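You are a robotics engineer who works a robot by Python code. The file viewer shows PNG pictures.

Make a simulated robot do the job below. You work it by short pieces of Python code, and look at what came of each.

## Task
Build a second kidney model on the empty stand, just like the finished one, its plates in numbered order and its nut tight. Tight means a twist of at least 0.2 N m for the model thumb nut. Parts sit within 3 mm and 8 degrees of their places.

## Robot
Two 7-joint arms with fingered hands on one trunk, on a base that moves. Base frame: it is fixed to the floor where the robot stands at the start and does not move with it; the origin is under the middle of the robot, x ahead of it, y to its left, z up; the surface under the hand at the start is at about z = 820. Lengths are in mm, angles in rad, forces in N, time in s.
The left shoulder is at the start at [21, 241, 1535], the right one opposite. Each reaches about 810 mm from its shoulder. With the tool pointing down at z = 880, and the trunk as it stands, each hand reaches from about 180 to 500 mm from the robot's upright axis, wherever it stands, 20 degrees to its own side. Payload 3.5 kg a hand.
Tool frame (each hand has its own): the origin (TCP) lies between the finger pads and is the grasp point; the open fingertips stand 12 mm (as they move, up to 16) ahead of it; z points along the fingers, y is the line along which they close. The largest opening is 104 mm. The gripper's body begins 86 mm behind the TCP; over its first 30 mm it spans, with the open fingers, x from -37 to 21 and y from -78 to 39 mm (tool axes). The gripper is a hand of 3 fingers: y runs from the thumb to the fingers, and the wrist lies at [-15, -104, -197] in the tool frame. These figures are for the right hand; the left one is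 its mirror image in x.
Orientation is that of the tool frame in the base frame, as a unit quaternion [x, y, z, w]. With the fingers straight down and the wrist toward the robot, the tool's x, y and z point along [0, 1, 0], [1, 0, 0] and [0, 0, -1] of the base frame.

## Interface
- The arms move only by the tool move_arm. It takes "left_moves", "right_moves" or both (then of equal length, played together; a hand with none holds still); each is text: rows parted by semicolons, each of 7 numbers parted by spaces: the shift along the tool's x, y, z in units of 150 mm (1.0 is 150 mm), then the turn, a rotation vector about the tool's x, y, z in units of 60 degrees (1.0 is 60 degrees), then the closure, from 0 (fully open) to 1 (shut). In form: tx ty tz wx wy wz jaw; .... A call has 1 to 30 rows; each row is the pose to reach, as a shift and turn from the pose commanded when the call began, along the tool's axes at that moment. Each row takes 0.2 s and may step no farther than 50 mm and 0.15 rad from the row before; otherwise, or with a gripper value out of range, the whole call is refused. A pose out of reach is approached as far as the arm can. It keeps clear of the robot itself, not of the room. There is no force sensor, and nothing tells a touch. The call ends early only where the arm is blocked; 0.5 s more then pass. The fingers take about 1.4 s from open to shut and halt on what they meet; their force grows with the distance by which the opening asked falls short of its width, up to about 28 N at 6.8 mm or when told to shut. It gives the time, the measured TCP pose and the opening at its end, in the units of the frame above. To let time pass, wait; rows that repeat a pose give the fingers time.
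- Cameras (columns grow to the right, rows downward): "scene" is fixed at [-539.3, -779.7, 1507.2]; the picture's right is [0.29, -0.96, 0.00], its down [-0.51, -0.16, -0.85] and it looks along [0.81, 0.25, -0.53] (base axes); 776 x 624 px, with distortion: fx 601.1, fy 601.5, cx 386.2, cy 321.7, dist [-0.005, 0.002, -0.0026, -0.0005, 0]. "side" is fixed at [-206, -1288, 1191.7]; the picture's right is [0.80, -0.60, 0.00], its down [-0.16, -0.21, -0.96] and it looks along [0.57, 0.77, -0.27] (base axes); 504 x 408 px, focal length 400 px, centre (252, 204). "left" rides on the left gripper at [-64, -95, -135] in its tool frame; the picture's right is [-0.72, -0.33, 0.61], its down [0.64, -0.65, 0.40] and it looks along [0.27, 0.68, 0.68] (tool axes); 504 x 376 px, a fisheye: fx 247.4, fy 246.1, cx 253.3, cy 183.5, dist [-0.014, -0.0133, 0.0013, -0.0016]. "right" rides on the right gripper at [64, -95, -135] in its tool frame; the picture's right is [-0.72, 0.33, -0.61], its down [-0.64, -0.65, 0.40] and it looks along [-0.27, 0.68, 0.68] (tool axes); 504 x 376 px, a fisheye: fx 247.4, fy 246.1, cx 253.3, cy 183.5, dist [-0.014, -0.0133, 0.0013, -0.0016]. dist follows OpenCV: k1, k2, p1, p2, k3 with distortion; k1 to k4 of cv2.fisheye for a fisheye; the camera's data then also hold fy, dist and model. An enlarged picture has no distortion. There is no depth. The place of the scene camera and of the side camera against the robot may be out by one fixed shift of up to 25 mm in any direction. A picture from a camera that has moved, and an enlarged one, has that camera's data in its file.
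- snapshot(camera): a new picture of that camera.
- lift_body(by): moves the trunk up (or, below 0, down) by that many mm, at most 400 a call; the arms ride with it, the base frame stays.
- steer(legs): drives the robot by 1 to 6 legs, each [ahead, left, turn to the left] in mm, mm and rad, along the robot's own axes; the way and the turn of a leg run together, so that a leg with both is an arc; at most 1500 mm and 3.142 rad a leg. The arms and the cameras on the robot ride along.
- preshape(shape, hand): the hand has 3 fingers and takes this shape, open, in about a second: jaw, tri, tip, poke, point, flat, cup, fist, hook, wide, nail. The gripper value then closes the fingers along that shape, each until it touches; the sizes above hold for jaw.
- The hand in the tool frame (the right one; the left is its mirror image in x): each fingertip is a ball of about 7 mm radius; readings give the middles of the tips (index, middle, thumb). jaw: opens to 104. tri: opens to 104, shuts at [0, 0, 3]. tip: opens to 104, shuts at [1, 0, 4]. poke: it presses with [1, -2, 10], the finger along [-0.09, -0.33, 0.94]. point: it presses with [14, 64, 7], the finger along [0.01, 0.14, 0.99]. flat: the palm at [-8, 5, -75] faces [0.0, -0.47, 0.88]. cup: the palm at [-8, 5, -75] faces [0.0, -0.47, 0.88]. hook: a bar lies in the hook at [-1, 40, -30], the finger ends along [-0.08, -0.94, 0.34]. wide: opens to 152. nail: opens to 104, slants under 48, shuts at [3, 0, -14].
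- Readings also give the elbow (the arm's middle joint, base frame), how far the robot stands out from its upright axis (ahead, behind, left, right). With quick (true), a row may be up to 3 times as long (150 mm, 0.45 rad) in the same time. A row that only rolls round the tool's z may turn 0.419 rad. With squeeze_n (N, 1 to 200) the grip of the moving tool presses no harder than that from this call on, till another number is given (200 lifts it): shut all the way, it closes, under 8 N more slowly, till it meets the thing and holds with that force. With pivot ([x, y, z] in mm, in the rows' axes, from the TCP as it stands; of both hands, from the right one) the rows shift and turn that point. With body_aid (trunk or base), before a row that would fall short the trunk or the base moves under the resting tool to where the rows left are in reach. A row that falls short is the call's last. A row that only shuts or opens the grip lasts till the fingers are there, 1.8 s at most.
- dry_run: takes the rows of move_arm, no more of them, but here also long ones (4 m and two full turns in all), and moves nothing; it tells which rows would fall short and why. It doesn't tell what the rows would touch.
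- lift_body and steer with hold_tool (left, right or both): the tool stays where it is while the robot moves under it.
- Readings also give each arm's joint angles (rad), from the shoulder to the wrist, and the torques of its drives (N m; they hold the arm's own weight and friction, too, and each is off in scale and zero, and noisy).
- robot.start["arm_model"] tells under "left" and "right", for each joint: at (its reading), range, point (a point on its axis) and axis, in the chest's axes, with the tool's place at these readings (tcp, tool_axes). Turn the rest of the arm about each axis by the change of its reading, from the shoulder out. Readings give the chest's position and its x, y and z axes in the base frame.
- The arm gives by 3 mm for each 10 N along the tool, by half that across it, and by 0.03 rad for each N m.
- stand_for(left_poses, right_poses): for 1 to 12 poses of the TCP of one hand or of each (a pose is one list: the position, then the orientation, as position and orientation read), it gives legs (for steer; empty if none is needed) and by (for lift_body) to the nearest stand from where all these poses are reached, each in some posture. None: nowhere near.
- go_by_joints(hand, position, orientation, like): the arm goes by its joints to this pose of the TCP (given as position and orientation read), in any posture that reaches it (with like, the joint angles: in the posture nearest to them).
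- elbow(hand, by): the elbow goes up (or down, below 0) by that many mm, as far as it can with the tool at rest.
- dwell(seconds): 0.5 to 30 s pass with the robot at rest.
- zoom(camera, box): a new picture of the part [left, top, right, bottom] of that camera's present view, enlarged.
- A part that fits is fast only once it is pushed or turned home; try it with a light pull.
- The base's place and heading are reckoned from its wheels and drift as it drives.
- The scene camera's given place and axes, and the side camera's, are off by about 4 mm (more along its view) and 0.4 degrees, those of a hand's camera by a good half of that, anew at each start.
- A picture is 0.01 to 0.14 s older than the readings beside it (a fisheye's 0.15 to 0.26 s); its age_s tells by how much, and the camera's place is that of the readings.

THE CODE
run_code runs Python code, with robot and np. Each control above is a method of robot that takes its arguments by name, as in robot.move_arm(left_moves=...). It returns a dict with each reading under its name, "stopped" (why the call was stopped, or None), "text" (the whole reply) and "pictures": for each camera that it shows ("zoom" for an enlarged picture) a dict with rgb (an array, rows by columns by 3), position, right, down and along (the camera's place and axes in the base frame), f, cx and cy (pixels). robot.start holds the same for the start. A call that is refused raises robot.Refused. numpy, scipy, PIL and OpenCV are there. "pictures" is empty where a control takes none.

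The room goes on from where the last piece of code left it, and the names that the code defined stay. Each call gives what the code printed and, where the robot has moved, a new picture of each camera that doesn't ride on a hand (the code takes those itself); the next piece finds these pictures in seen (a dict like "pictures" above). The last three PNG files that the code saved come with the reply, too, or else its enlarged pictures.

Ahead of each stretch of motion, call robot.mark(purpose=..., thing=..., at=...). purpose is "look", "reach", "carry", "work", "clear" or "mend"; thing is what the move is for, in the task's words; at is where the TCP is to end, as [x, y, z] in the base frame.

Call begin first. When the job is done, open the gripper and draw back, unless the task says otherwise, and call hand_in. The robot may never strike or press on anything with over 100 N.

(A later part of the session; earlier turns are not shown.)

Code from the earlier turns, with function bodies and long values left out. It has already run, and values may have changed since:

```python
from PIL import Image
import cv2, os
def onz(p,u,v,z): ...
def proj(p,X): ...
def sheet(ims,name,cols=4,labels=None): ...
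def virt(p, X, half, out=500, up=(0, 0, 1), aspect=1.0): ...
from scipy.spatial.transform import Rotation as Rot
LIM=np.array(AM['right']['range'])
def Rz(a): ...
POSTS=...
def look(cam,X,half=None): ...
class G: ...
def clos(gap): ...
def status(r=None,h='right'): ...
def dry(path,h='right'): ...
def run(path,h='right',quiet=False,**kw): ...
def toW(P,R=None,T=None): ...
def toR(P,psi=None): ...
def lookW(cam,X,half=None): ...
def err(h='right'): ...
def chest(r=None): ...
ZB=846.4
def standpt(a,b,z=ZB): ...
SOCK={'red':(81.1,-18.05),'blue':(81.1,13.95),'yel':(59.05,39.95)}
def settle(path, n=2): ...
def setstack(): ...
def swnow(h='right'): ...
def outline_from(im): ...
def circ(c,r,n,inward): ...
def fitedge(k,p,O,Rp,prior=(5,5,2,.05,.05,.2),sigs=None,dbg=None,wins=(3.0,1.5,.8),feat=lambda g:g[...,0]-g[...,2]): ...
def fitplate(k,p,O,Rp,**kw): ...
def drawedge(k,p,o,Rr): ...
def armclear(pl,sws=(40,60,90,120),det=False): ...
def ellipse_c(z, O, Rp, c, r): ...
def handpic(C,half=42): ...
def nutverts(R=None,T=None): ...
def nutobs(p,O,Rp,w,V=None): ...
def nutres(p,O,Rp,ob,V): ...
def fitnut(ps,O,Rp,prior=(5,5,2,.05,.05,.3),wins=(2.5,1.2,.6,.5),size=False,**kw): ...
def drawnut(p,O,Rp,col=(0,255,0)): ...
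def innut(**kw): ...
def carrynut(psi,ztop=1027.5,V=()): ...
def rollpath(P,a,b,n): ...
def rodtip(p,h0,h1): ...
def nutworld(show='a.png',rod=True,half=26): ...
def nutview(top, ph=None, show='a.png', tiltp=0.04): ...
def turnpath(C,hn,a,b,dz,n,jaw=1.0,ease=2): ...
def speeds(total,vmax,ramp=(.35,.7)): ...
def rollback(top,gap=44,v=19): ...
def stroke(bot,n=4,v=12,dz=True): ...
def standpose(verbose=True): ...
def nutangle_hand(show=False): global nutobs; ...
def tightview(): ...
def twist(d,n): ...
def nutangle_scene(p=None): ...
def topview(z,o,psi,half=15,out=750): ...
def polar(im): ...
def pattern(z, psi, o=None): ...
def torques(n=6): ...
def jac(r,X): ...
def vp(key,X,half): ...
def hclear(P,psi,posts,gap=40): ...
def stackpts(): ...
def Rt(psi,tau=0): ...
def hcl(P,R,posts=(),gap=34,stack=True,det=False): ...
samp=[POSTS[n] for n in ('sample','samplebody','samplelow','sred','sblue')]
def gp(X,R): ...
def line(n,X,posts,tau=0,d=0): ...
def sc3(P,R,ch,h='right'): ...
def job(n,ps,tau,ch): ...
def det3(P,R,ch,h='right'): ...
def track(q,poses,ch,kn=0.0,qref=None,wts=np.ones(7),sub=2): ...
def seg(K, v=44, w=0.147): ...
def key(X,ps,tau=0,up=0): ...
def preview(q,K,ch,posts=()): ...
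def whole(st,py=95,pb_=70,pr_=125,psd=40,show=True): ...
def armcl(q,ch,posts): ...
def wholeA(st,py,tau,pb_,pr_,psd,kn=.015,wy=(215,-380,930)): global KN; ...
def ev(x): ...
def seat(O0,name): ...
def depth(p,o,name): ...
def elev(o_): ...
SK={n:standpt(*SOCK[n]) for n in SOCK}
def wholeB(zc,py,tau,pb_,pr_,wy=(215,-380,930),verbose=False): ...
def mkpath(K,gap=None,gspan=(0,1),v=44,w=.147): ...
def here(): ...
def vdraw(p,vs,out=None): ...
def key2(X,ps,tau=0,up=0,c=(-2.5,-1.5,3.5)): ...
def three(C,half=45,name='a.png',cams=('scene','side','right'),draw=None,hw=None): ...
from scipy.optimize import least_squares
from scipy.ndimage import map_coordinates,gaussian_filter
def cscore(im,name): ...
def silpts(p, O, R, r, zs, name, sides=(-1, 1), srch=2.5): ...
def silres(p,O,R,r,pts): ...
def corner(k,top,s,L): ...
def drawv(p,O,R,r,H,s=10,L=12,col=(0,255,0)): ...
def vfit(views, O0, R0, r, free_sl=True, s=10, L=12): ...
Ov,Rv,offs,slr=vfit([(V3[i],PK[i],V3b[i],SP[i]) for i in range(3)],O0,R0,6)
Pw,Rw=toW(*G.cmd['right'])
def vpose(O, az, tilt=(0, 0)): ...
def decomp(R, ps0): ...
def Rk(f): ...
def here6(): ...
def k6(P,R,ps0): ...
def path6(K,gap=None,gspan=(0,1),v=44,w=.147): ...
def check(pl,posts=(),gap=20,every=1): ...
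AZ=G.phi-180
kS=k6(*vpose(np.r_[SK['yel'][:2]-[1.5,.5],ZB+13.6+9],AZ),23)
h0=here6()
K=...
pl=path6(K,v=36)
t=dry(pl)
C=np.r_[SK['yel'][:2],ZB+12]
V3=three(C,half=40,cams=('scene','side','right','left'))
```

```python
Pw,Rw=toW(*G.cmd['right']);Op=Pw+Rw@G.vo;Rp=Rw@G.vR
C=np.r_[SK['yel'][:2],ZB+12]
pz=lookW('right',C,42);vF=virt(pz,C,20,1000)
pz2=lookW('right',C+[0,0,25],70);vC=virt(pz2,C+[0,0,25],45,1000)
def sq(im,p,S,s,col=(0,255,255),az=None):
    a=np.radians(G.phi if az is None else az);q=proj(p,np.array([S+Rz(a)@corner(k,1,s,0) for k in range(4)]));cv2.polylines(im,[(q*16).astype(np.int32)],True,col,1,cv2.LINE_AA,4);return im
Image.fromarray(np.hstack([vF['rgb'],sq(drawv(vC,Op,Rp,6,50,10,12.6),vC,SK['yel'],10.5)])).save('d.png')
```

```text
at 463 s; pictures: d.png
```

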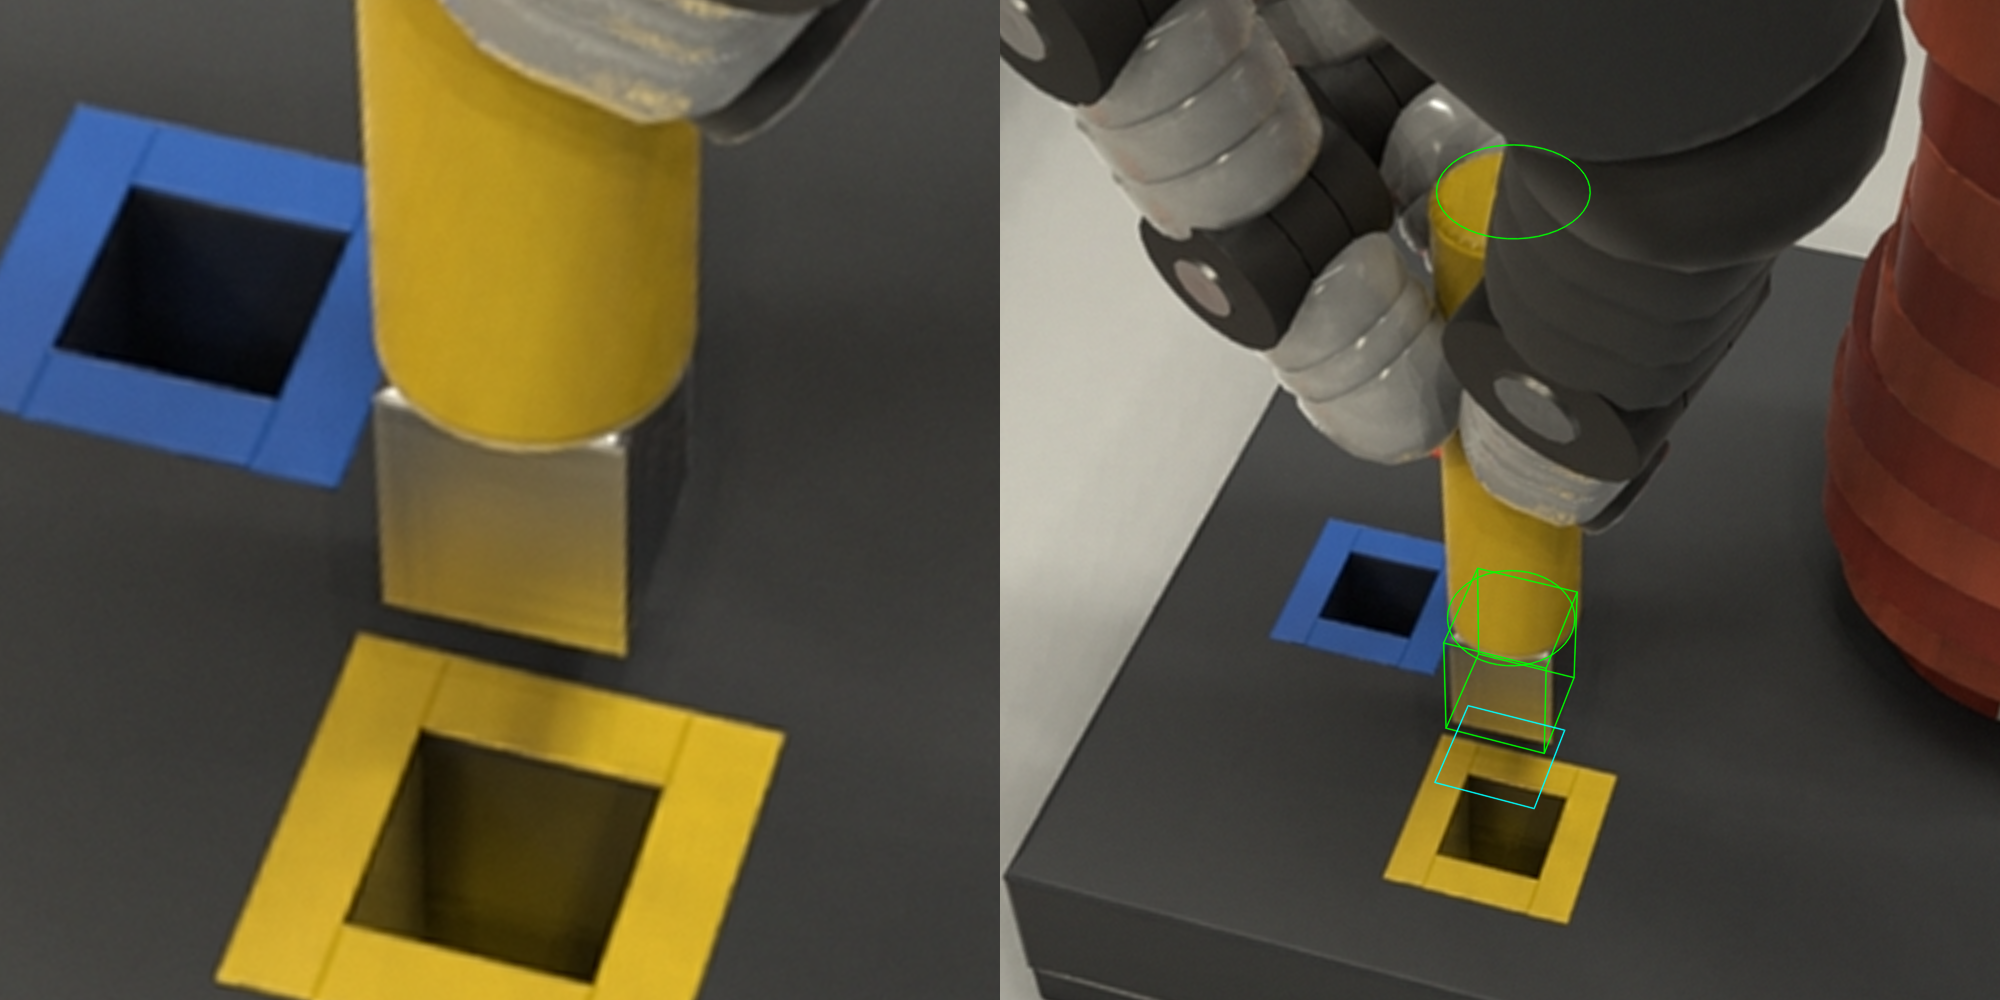

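```python
def edgepts(p,A,B,n=9,srch=.6,f=(.15,.85),mn=2.0):
    im=gaussian_filter(p['rgb'].astype(np.float32),(1.2,1.2,0));a,b=proj(p,A),proj(p,B);d=(b-a)/np.linalg.norm(b-a);nn=np.array([-d[1],d[0]]);k=p['f']/np.linalg.norm(A-p['position']);out=[]
    t=np.linspace(-srch*k,srch*k,41)
    for s in np.linspace(*f,n):
        c=a+(b-a)*s;g=0
        uv=c+t[:,None]*nn
        if uv.min()<6 or uv[:,0].max()>im.shape[1]-7 or uv[:,1].max()>im.shape[0]-7: continue
        pr=np.mean([[map_coordinates(im[...,ch],[uv[:,1]+e*d[1],uv[:,0]+e*d[0]],order=1) for ch in range(3)] for e in (-4,-2,0,2,4)],0)
        g=np.linalg.norm(np.gradient(pr,axis=1),axis=0)/(t[1]-t[0]);i=int(g.argmax())
        if i<3 or i>37 or g[i]<mn: continue
        w=np.clip(g-.6*g[i],0,None);w[:max(i-7,0)]=0;w[i+8:]=0;out.append((uv*w[:,None]).sum(0)/w.sum())
    return out
def lineres(p,A,B,us):
    a,b=proj(p,A),proj(p,B);d=(b-a)/np.linalg.norm(b-a);k=p['f']/np.linalg.norm((A+B)/2-p['position']);return [((u-a)[0]*d[1]-(u-a)[1]*d[0])/k for u in us]
def skc(n,k,s): return standpt(*SOCK[n])+Rz(np.radians(G.phi))@corner(k,1,s,0)
def moved(p,x,o0):
    U=Rot.from_rotvec(x[3:6]).as_matrix();q=dict(p);q['position']=o0+x[:3]
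    for kk in ('right','down','along'): q[kk]=U@np.array(p[kk])
    return q
def sockfit(pics,names,x0,sz=(18.72,10.5),its=(1.2,.5,.4),skip=()):
    # correction of the hand camera's pose from the socket edges; pics all from the same pose
    o0=np.array(pics[0]['position']);x=np.r_[x0,0,0][:8] if len(x0)==6 else x0
    for sr in its:
        E=[]
        for p in pics:
            q=moved(p,x,o0)
            for n in names:
                for j in (0,1):
                    for k in range(4):
                        if (n,j,k) in skip: continue
                        us=edgepts(q,skc(n,k,sz[j]),skc(n,k+1,sz[j]),7,sr,mn=4)
                        if len(us)>=3: E.append((p,n,j,k,us))
        def f(x):
            o=[]
            for p,n,j,k,us in E: o+=lineres(moved(p,x,o0),skc(n,k,sz[j]+x[6+j]),skc(n,k+1,sz[j]+x[6+j]),us)
            return np.r_[np.array(o)/.08,x[2]/1.5,x[3:5]/.005,x[5]/.03,x[6:8]/.1]
        q=least_squares(f,x,loss='cauchy');x=q.x
    sd=np.sqrt(np.diag(np.linalg.inv(q.jac.T@q.jac)))
    print('cam',x[:3].round(2).tolist(),np.degrees(x[3:6]).round(2).tolist(),'size',x[6:].round(2).tolist(),'sd',sd[:3].round(2).tolist(),'n',len(q.fun),'med %.2f'%np.median(abs(q.fun)))
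    return x
S1=np.mean([onz(vF,*u,ZB) for u in ((423,730),(663,788),(594,982),(345,921))],0);print(S1,SK['yel'],standpt(*SOCK['yel']))
x0=np.r_[standpt(*SOCK['yel'])-S1,0,0,0]
pz3=lookW('right',standpt(70,25)-x0[:3],60);vS=virt(pz3,standpt(70,25)-x0[:3],36,1000)
xs=sockfit([vF,vS],['yel','blue'],x0)
o0=np.array(vF['position']);vF2,vS2,vC2=[moved(p,xs,o0) for p in (vF,vS,vC)]
def dsock(p,im=None):
    im=p['rgb'].copy() if im is None else im
    for n in SOCK:
        for s in (18.72,10.5): sq(im,p,standpt(*SOCK[n]),s)
    return im
sheet([dsock(vF2),dsock(vS2)],'d.png',2)
```

```text
[ 321.1 -143.8  846.4] [ 329.3 -146.7  846.4] [ 329.3 -146.7  846.4]
cam [7.41, -0.4, -0.08] [-0.1, -0.35, -0.96] size [-0.07, 0.0] sd [0.29, 0.69, 0.81] n 206 med 0.38
at 463 s; pictures: d.png
```

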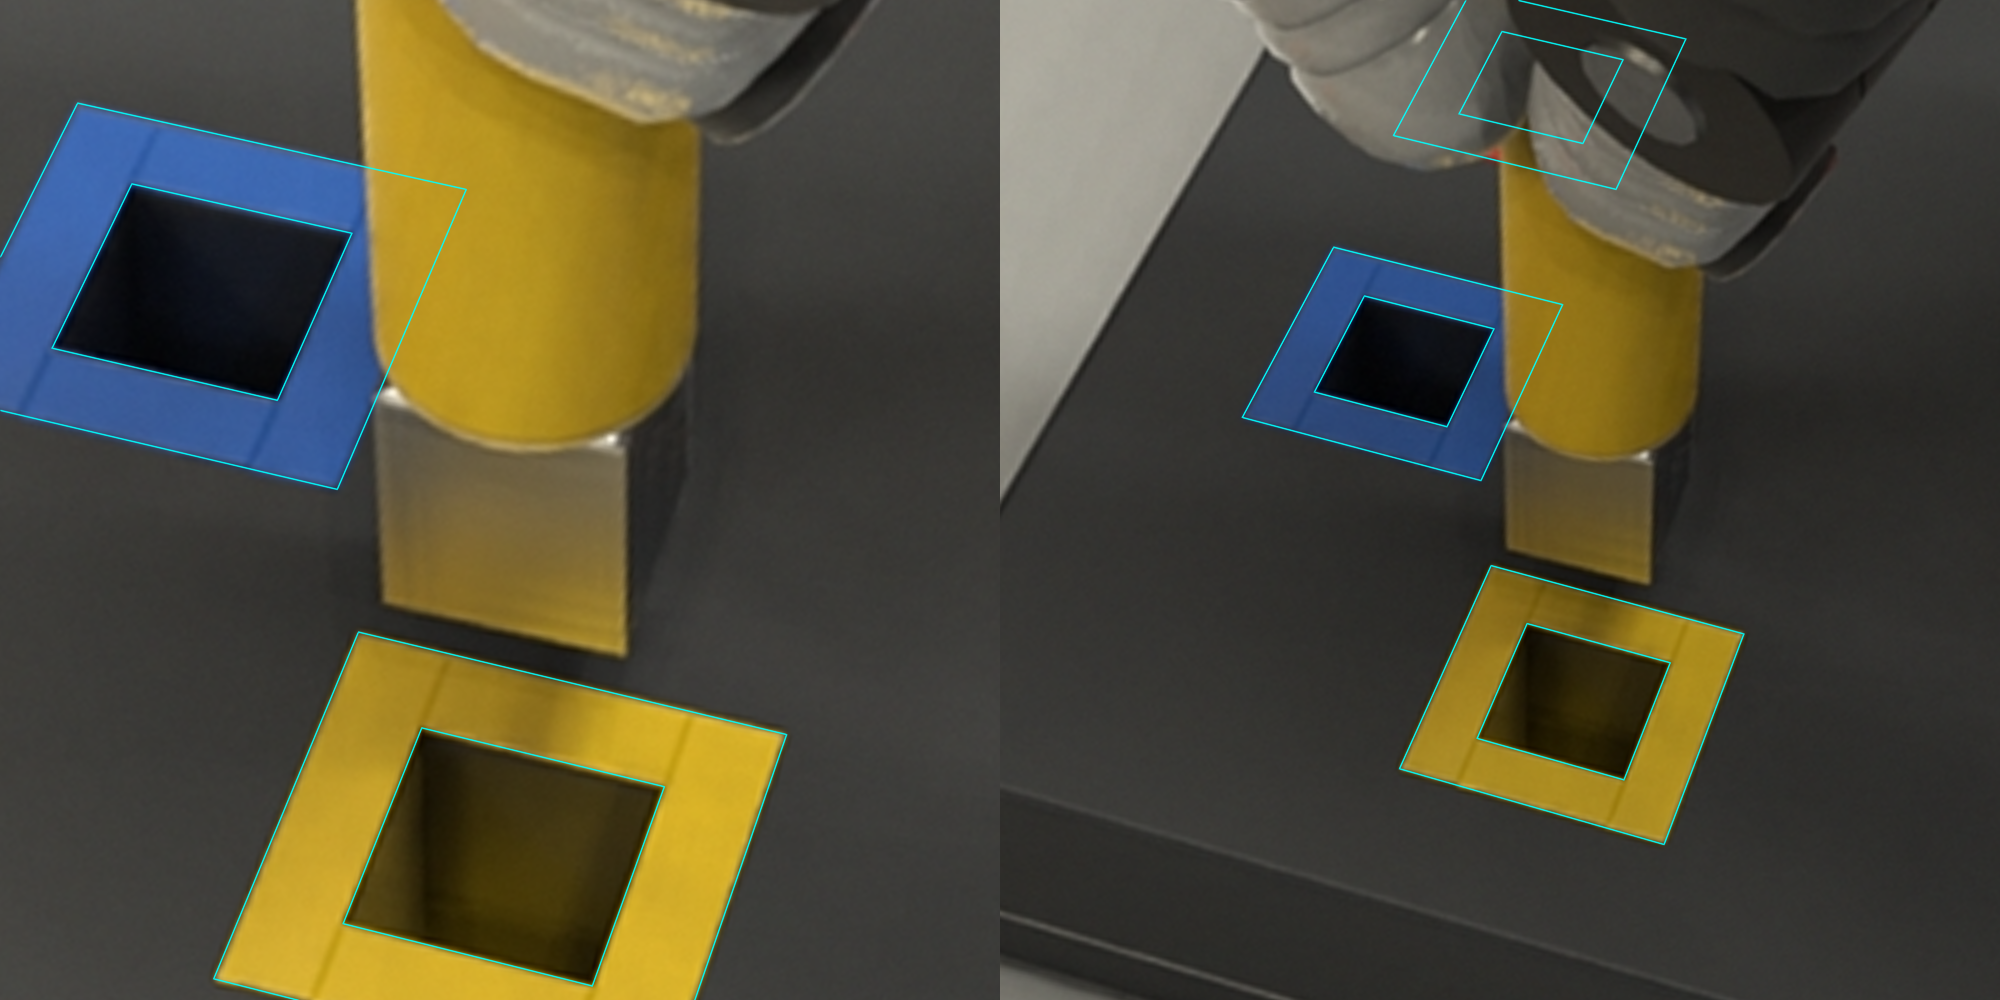

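```python
def applyfix(x,o0,yaw_=True):
    # true tool pose from the corrected camera; re-tie the map there
    Pw,Rw=toW(*G.cmd['right']);U=Rot.from_rotvec(x[3:6]).as_matrix();Rt_=U@Rw;Pt=o0+x[:3]-Rt_@G.ct
    if yaw_: G.T[3]+=x[5]
    G.T[:3]+=Pt-toW(G.cmd['right'][0]);print('T',G.T[:3].round(2).tolist(),round(np.degrees(G.T[3]),2));return Pt,Rt_
T_old=G.T.copy();Pt,Rtt=applyfix(xs,o0)
def axis_at(vo,vR,z=4): return vo+vR[:,2]*(z-vo[2])/vR[2,2]
def heldfit(Pt,Rtt,pF,pk,sils,r,s=9.93,L=12.6,ax=None,sax=.8,stilt=3,extra=None):
    O0=Pt+Rtt@G.vo;R0=Rtt@G.vR;ax=axis_at(G.vo,G.vR) if ax is None else ax
    c=np.array([[proj(pF,O0+R0@corner(k,t,s,L)) for k in range(4)] for t in (0,1)]);off=np.zeros(2)
    for it in range(3):
        ks=[int(np.linalg.norm(c[t]+off-[u,w],axis=1).argmin()) for t,u,w in pk];off=np.mean([[u,w]-c[t][k] for (t,u,w),k in zip(pk,ks)],0)
    def f(x):
        R=Rot.from_rotvec(x[3:6]).as_matrix()@R0;O=O0+x[:3];o=[];sc=np.linalg.norm(O-pF['position'])/pF['f']
        for (t,u,w),k in zip(pk,ks): o+=list((proj(pF,O+R@corner(k,t,s,L))-[u,w])*sc/.1)
        for pc,sp in sils: o+=[e/.2 for e in silres(pc,O,R,r+x[6],sp)]
        a=axis_at(Rtt.T@(O-Pt),Rtt.T@R);o+=list((a-ax)[:2]/sax);o+=list(np.degrees(x[3:6])/stilt)+[x[6]/.1]
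        if extra: o+=list(extra(O,R))
        return np.array(o)
    q=least_squares(f,np.zeros(7),loss='soft_l1');x=q.x;sd=np.sqrt(np.diag(np.linalg.inv(q.jac.T@q.jac)));R=Rot.from_rotvec(x[3:6]).as_matrix()@R0;O=O0+x[:3]
    print('O',O.round(2).tolist(),'tip',(O-R[:,2]*13.6).round(2).tolist(),'tilt',np.degrees(R[:2,2]).round(2).tolist(),'az %.1f'%np.degrees(np.arctan2(R[1,0],R[0,0])),'dr %.2f'%x[6],'sd',sd[:3].round(2).tolist(),np.degrees(sd[3:6]).round(2).tolist(),'rms %.2f'%np.sqrt((q.fun**2).mean()),'axis',axis_at(Rtt.T@(O-Pt),Rtt.T@R).round(1).tolist())
    return O,R
pk=[(1,374,402),(1,627,450),(0,382,602),(0,626,657)]
Oq=Pt+Rtt@G.vo;Rq=Rtt@G.vR
sils=[(vF2,silpts(vF2,Oq,Rq,6,np.r_[2:15:2],'yel')),(vC2,silpts(vC2,Oq,Rq,6,np.r_[38:48:2],'yel',sides=(-1,1))[:0]+[s_ for s_ in silpts(vC2,Oq,Rq,6,np.r_[38:48:2],'yel') if s_[1][0]<450])]
print([len(s_[1]) for s_ in sils])
Oh,Rh=heldfit(Pt,Rtt,vF2,pk,sils,5.95,ax=axis_at(G.vo,G.vR)+[0,-.5,0])
print(SK['yel'],AZ)
sheet([dsock(vF2,drawv(vF2,Oh,Rh,6,50,9.93,12.6)),drawv(vC2,Oh,Rh,6,50,9.93,12.6)],'d.png',2)
```

```text
T [5.36, -7.93, 2.05] -1.41
[13, 4]
O [335.24, -150.31, 870.7] tip [335.5, -150.54, 857.1] tilt [-1.13, 0.95] az -127.2 dr 0.20 sd [0.67, 0.28, 0.86] [0.29, 0.63, 0.8] rms 0.63 axis [-4.1, 1.0, 4.0]
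[ 329.3 -146.7  846.4] -129.11995439485625
at 463 s; pictures: d.png
```

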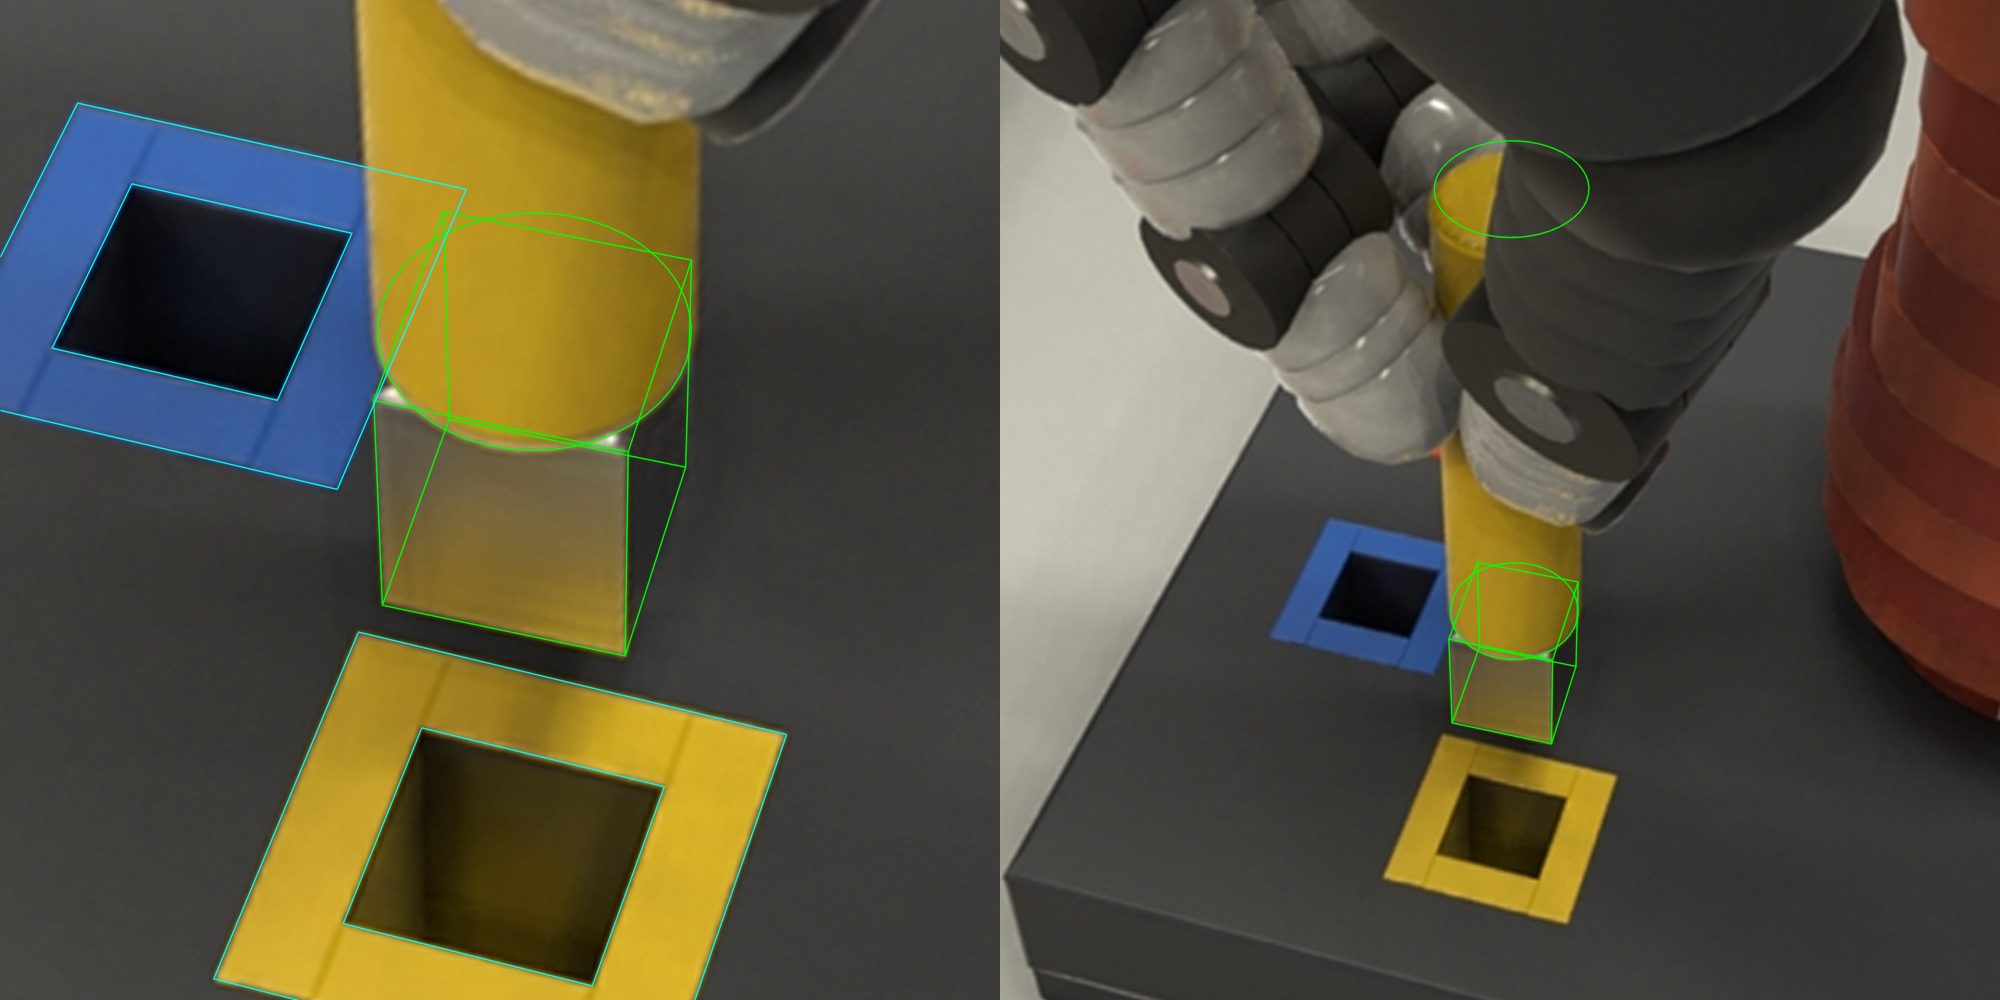

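```python
G.vo=Rtt.T@(Oh-Pt);G.vR=Rtt.T@Rh
def relmove(O,R,O2,R2):
    # command pose that takes the held vessel from (O,R) to (O2,R2), world frame
    Pw,Rw=toW(*G.cmd['right']);U=R2@R.T;return toR(O2+U@(Pw-O)),Rz(-G.T[3])@U@Rw
kS=k6(*relmove(Oh,Rh,np.r_[SK['yel'][:2],ZB+13.6+2.5],Rz(np.radians(AZ))),22);print(kS,here6())
mid=(here6()+kS)/2;mid[:2]=here6()[:2]+.75*(kS-here6())[:2]
pl=path6([here6(),mid,kS],v=6);print(len(pl),dry(pl))
run(settle(pl,1),quiet=True);status();print(err())
def sockview(n,O_,names,x0=np.zeros(6)):
    C=np.r_[SK[n][:2],ZB+7];pz=lookW('right',C,42);vF=virt(pz,C,20,1000)
    pz2=lookW('right',C+[0,0,25],70);vC=virt(pz2,C+[0,0,25],45,1000)
    C3=standpt(70,25 if n!='red' else 0);vS=virt(lookW('right',C3,60),C3,36,1000)
    return vF,vC,vS
vF,vC,vS=sockview('yel',None,None)
C=np.r_[SK['yel'][:2],ZB+7];vside=virt(look('side',C,42),C,20,1000)
Pw,Rw=toW(*G.cmd['right']);Op=np.r_[SK['yel'][:2],ZB+16.1];Rp=Rz(np.radians(AZ))
sheet([vF['rgb'],vside['rgb']],'d.png',2);sheet([dsock(x,drawv(x,Op,Rp,6,50,9.93,12.6)) for x in (vF,vside)],'e.png',2)
```

```text
[ 317.2 -135.5  897.3   21.2  -10.9   -1. ] [ 322.4 -138.4  905.4   23.   -12.2   -1.8]
2 every row is in reach
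right fingertips at the last pose, as now bent (base frame): [[323.0, -130.0, 894.0], [332.0, -144.0, 896.0], [312.0, -140.0, 895.0]]
t 464.0 stop None P [ 319.3 -137.7  897.8] yaw 21.07 tilt [5.04, -9.97] gap 1.8 tips [[5.6, 5.0, 2.7], [-10.7, 8.8, 3.8], [-0.3, -9.2, 2.8]] 
   q [0.56, -0.01, -0.819, 1.19, -0.262, -1.267, 0.869] elb [99.6, -410.9, 1116.7] chest [-163.1, -297.1, 1370.1] base [-175.2, -304.3, 0.454]
(array([ 2.1, -2.2,  0.5]), array([-0.3, -0.2, -0.4]))
at 464 s; pictures: scene, side, d.png, e.png
```

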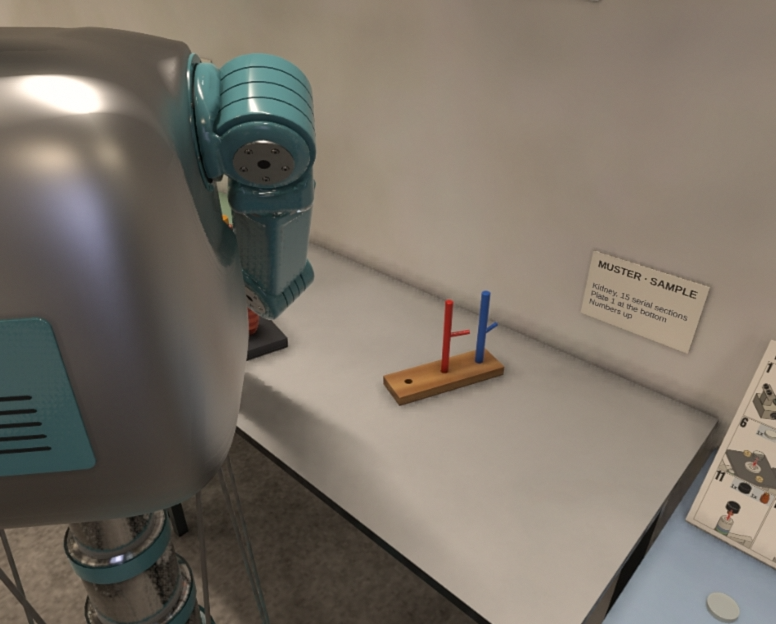

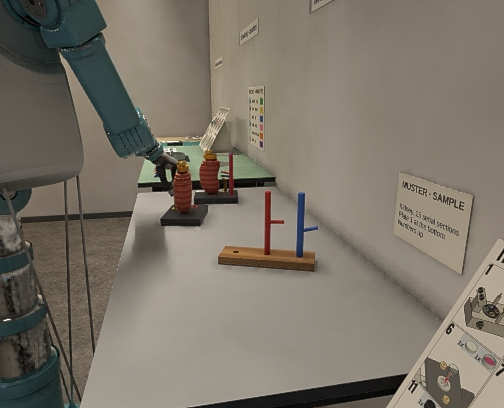

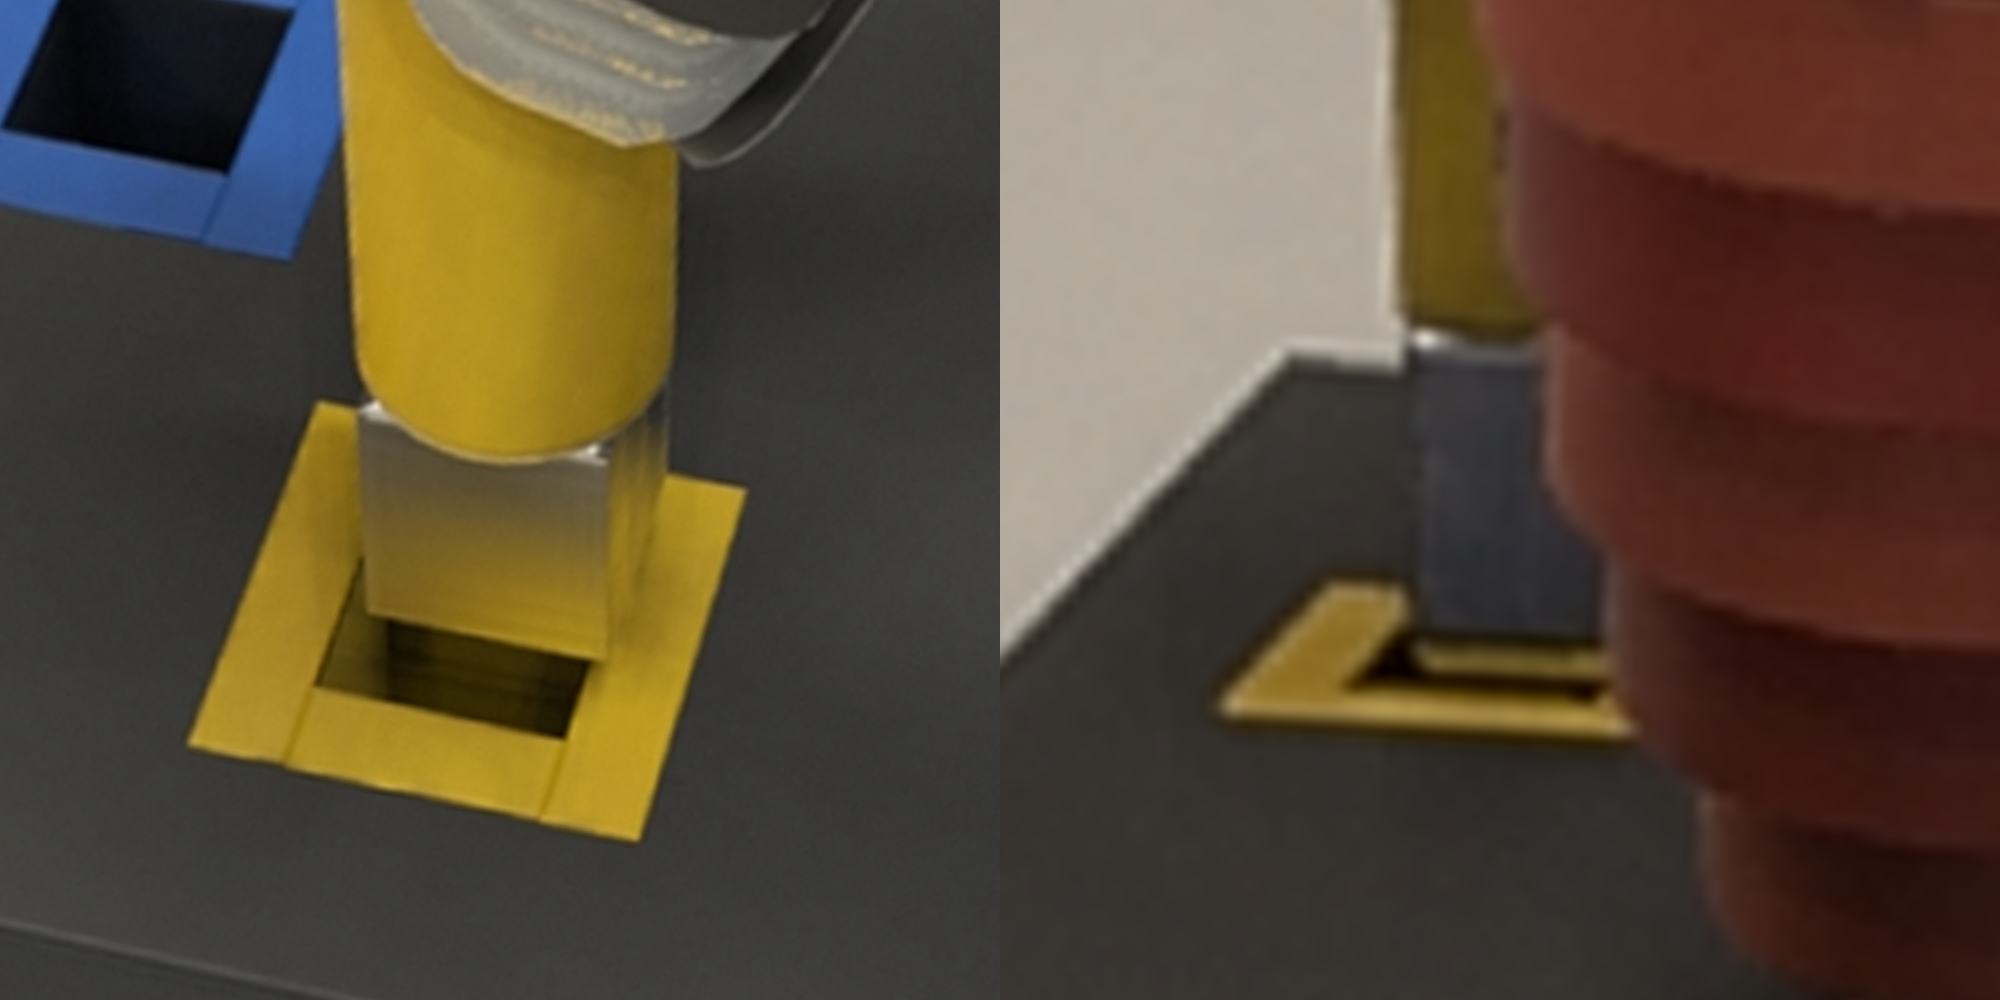

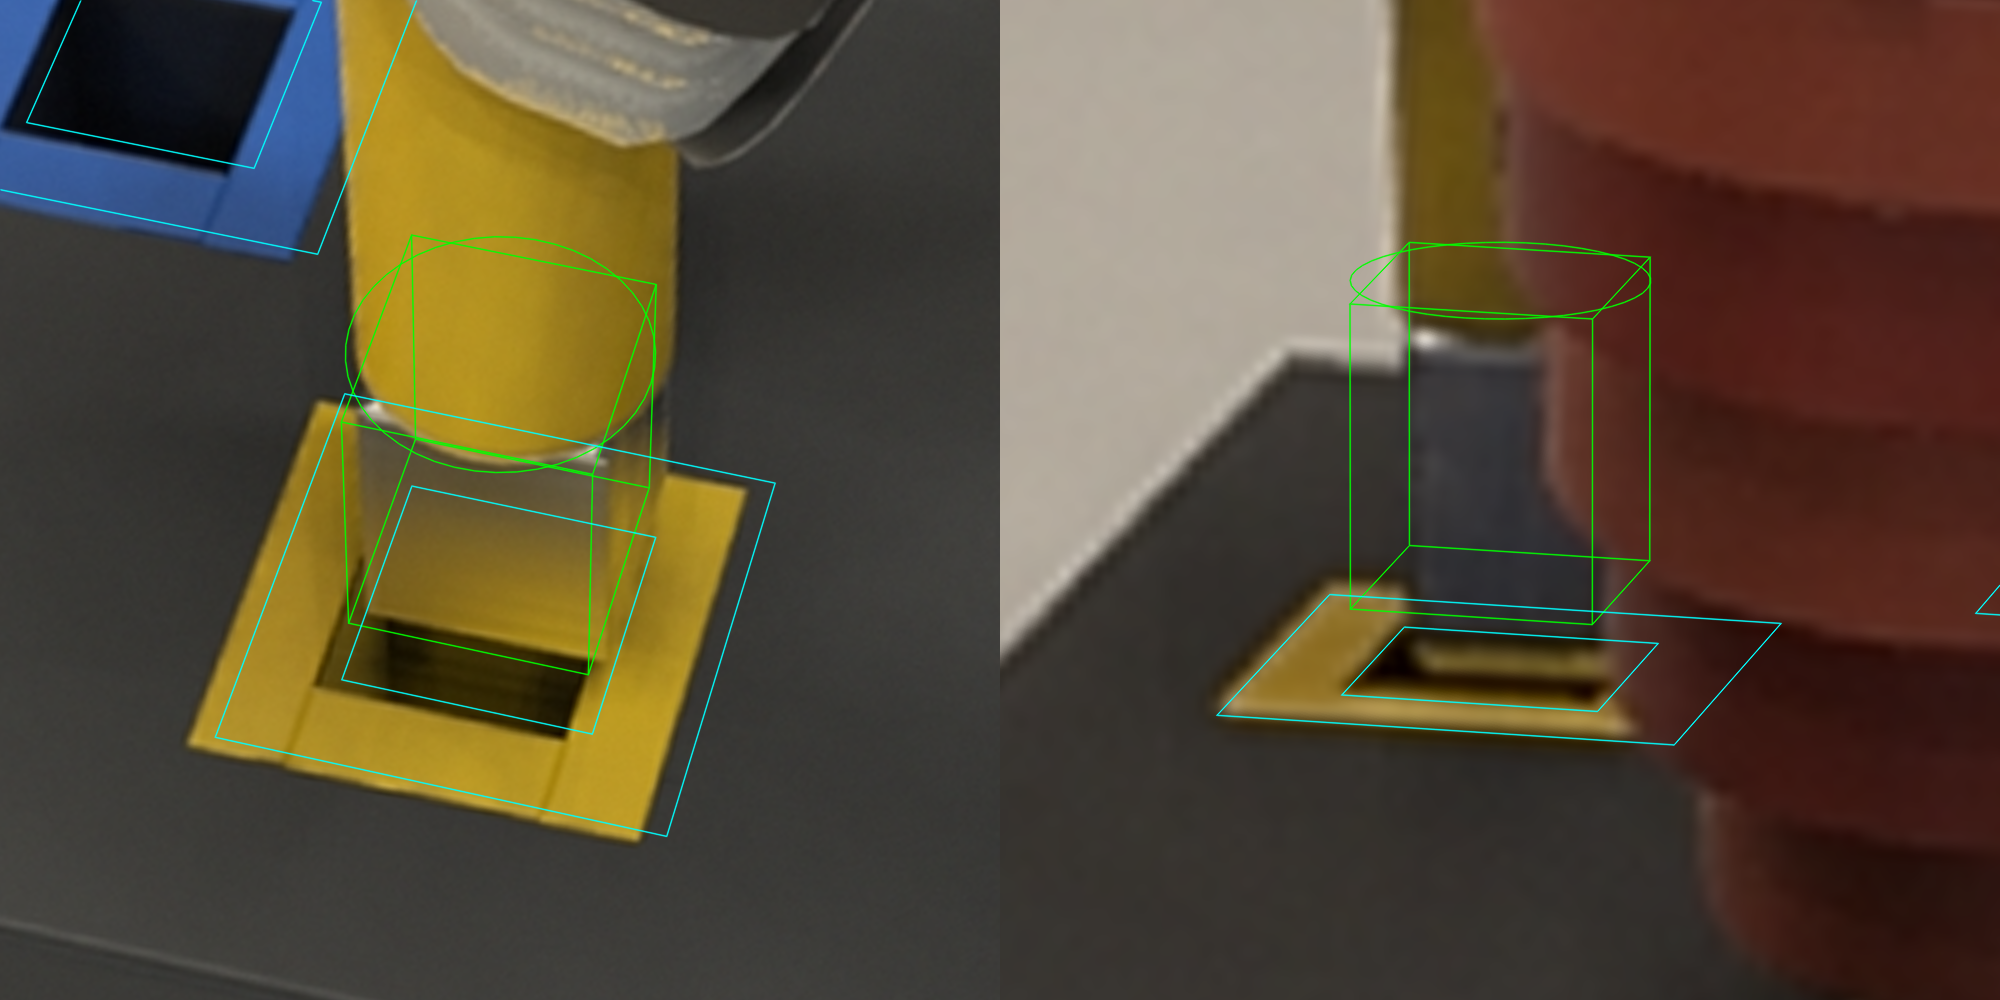

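```python
o0=np.array(vF['position']);S1=onz(vF,189,744,ZB);k_=np.argmin([np.linalg.norm(skc('yel',k,18.72)-S1) for k in range(4)]);x0=np.r_[skc('yel',k_,18.72)-S1,0,0,0];print(x0)
xs=sockfit([vF,vS],['yel','blue'],x0,its=(.6,.4,.4))
vF2,vS2,vC2=[moved(p,xs,o0) for p in (vF,vS,vC)]
Pt,Rtt=applyfix(xs,o0,yaw_=False)
sc_=np.array([proj(vside,skc('yel',k,18.72)) for k in range(4)]);print(sc_)
soff=np.mean([[1215-1000,712]-sc_[np.argmin(sc_[:,0])],[1328-1000,581]-sc_[np.argmin(sc_[:,1])]],0);print(soff)
def sidepts(p,off,pts,s=9.93,L=12.6,sil=None,r=6):
    def ex(O,R):
        o=[];k=p['f']/np.linalg.norm(O-p['position'])
        for t,u,w,sg in pts:
            c=np.array([proj(p,O+R@corner(kk,t,s,L)) for kk in range(4)])+off;o+=list((c[np.linalg.norm(c-[u,w],axis=1).argmin()]-[u,w])/k/np.array(sg))
        if sil: o+=[e/.25 for e in silres(p,O,R,r,[(sd,np.array(u)-off) for sd,u in sil])]
        return o
    return ex
Oq=Pt+Rtt@G.vo;Rq=Rtt@G.vR
sl=silpts(vside,Oq+[1,0,0],Rq,6,np.r_[2:11:2],'yel',srch=3);sl=[s_ for s_ in sl if s_[1][0]<450];print(sl)
pk=[(1,358,412),(1,609,463),(0,367,613),(0,606,660)]
sils=[(vF2,silpts(vF2,Oq,Rq,6,np.r_[2:15:2],'yel')),(vC2,[s_ for s_ in silpts(vC2,Oq,Rq,6,np.r_[38:48:2],'yel') if s_[1][0]<470])]
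Oh,Rh=heldfit(Pt,Rtt,vF2,pk,sils,6.1,extra=sidepts(vside,soff,[(1,408,347,(.15,.3)),(0,414,638,(.2,.3))],sil=sl))
print(SK['yel'],AZ)
vs2=dict(vside,cx=vside['cx']+soff[0],cy=vside['cy']+soff[1])
sheet([dsock(x,drawv(x,Oh,Rh,6,50,9.93,12.6)) for x in (vF2,vs2)],'e.png',2)
```

```text
[-0.1 -1.1  0.   0.   0.   0. ]
cam [-1.42, -1.32, -2.16] [-0.06, -0.62, -0.0] size [-0.13, 0.02] sd [0.41, 0.91, 1.34] n 153 med 0.48
T [5.24, -9.37, 1.25] -1.41
[[329.1 594.1]
 [216.6 714.8]
 [673.7 744.5]
 [780.6 623. ]]
[-1.3 -8. ]
[(-1, array([403.2, 256.5])), (-1, array([402.7, 208. ])), (-1, array([404. , 159.5])), (-1, array([398.5, 111. ])), (-1, array([397.3,  62.4]))]
O [330.56, -149.18, 860.85] tip [330.77, -149.31, 847.25] tilt [-0.86, 0.54] az -127.8 dr 0.20 sd [0.08, 0.06, 0.15] [0.24, 0.43, 0.72] rms 0.91 axis [-5.0, 1.6, 4.0]
[ 329.3 -146.7  846.4] -129.11995439485625
at 464 s; pictures: e.png
```

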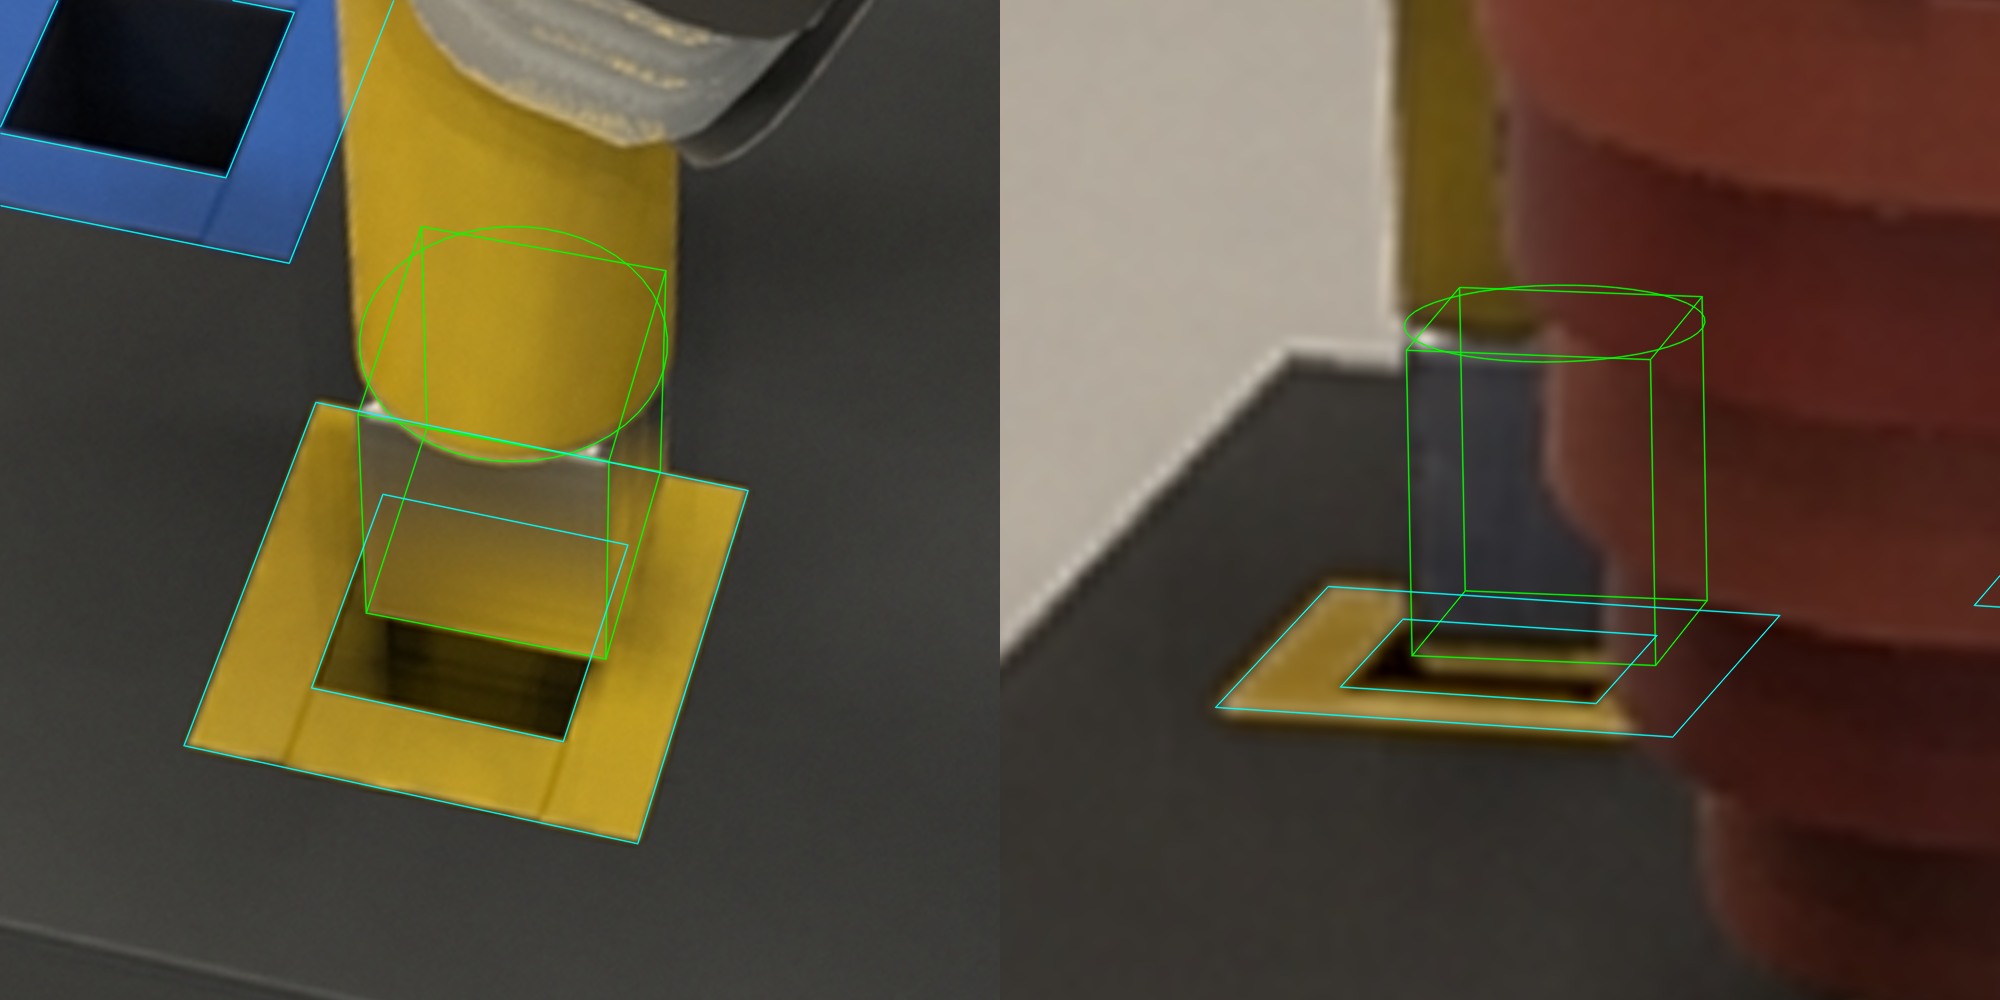

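```python
G.vo=Rtt.T@(Oh-Pt);G.vR=Rtt.T@Rh
kS=k6(*relmove(Oh,Rh,np.r_[SK['yel'][:2],Oh[2]+.2],Rz(np.radians(AZ+.3))),21);print(kS-here6())
pl=path6([here6(),kS],v=3);print(len(pl))
run(pl+pl[-1:],quiet=True);status();print(err())
vF,vC,vS=sockview('yel',None,None);vside=virt(look('side',C,42),C,20,1000)
sheet([vF['rgb'],vside['rgb']],'d.png',2)
```

```text
[-0.7  2.2  0.3 -0.9  0.8  0.6]
1
t 464.4 stop None P [ 319.5 -135.   899.2] yaw 20.10 tilt [4.16, -9.18] gap 1.8 tips [[5.6, 5.0, 2.7], [-10.7, 8.8, 3.8], [-0.3, -9.2, 2.8]] 
   q [0.56, -0.017, -0.806, 1.187, -0.255, -1.271, 0.878] elb [101.1, -407.8, 1116.7] chest [-163.2, -296.9, 1370.2] base [-175.2, -304.3, 0.454]
(array([ 3. , -1.7,  1.6]), array([ 0.1, -0.4, -0.3]))
at 464 s; pictures: scene, side, d.png
```

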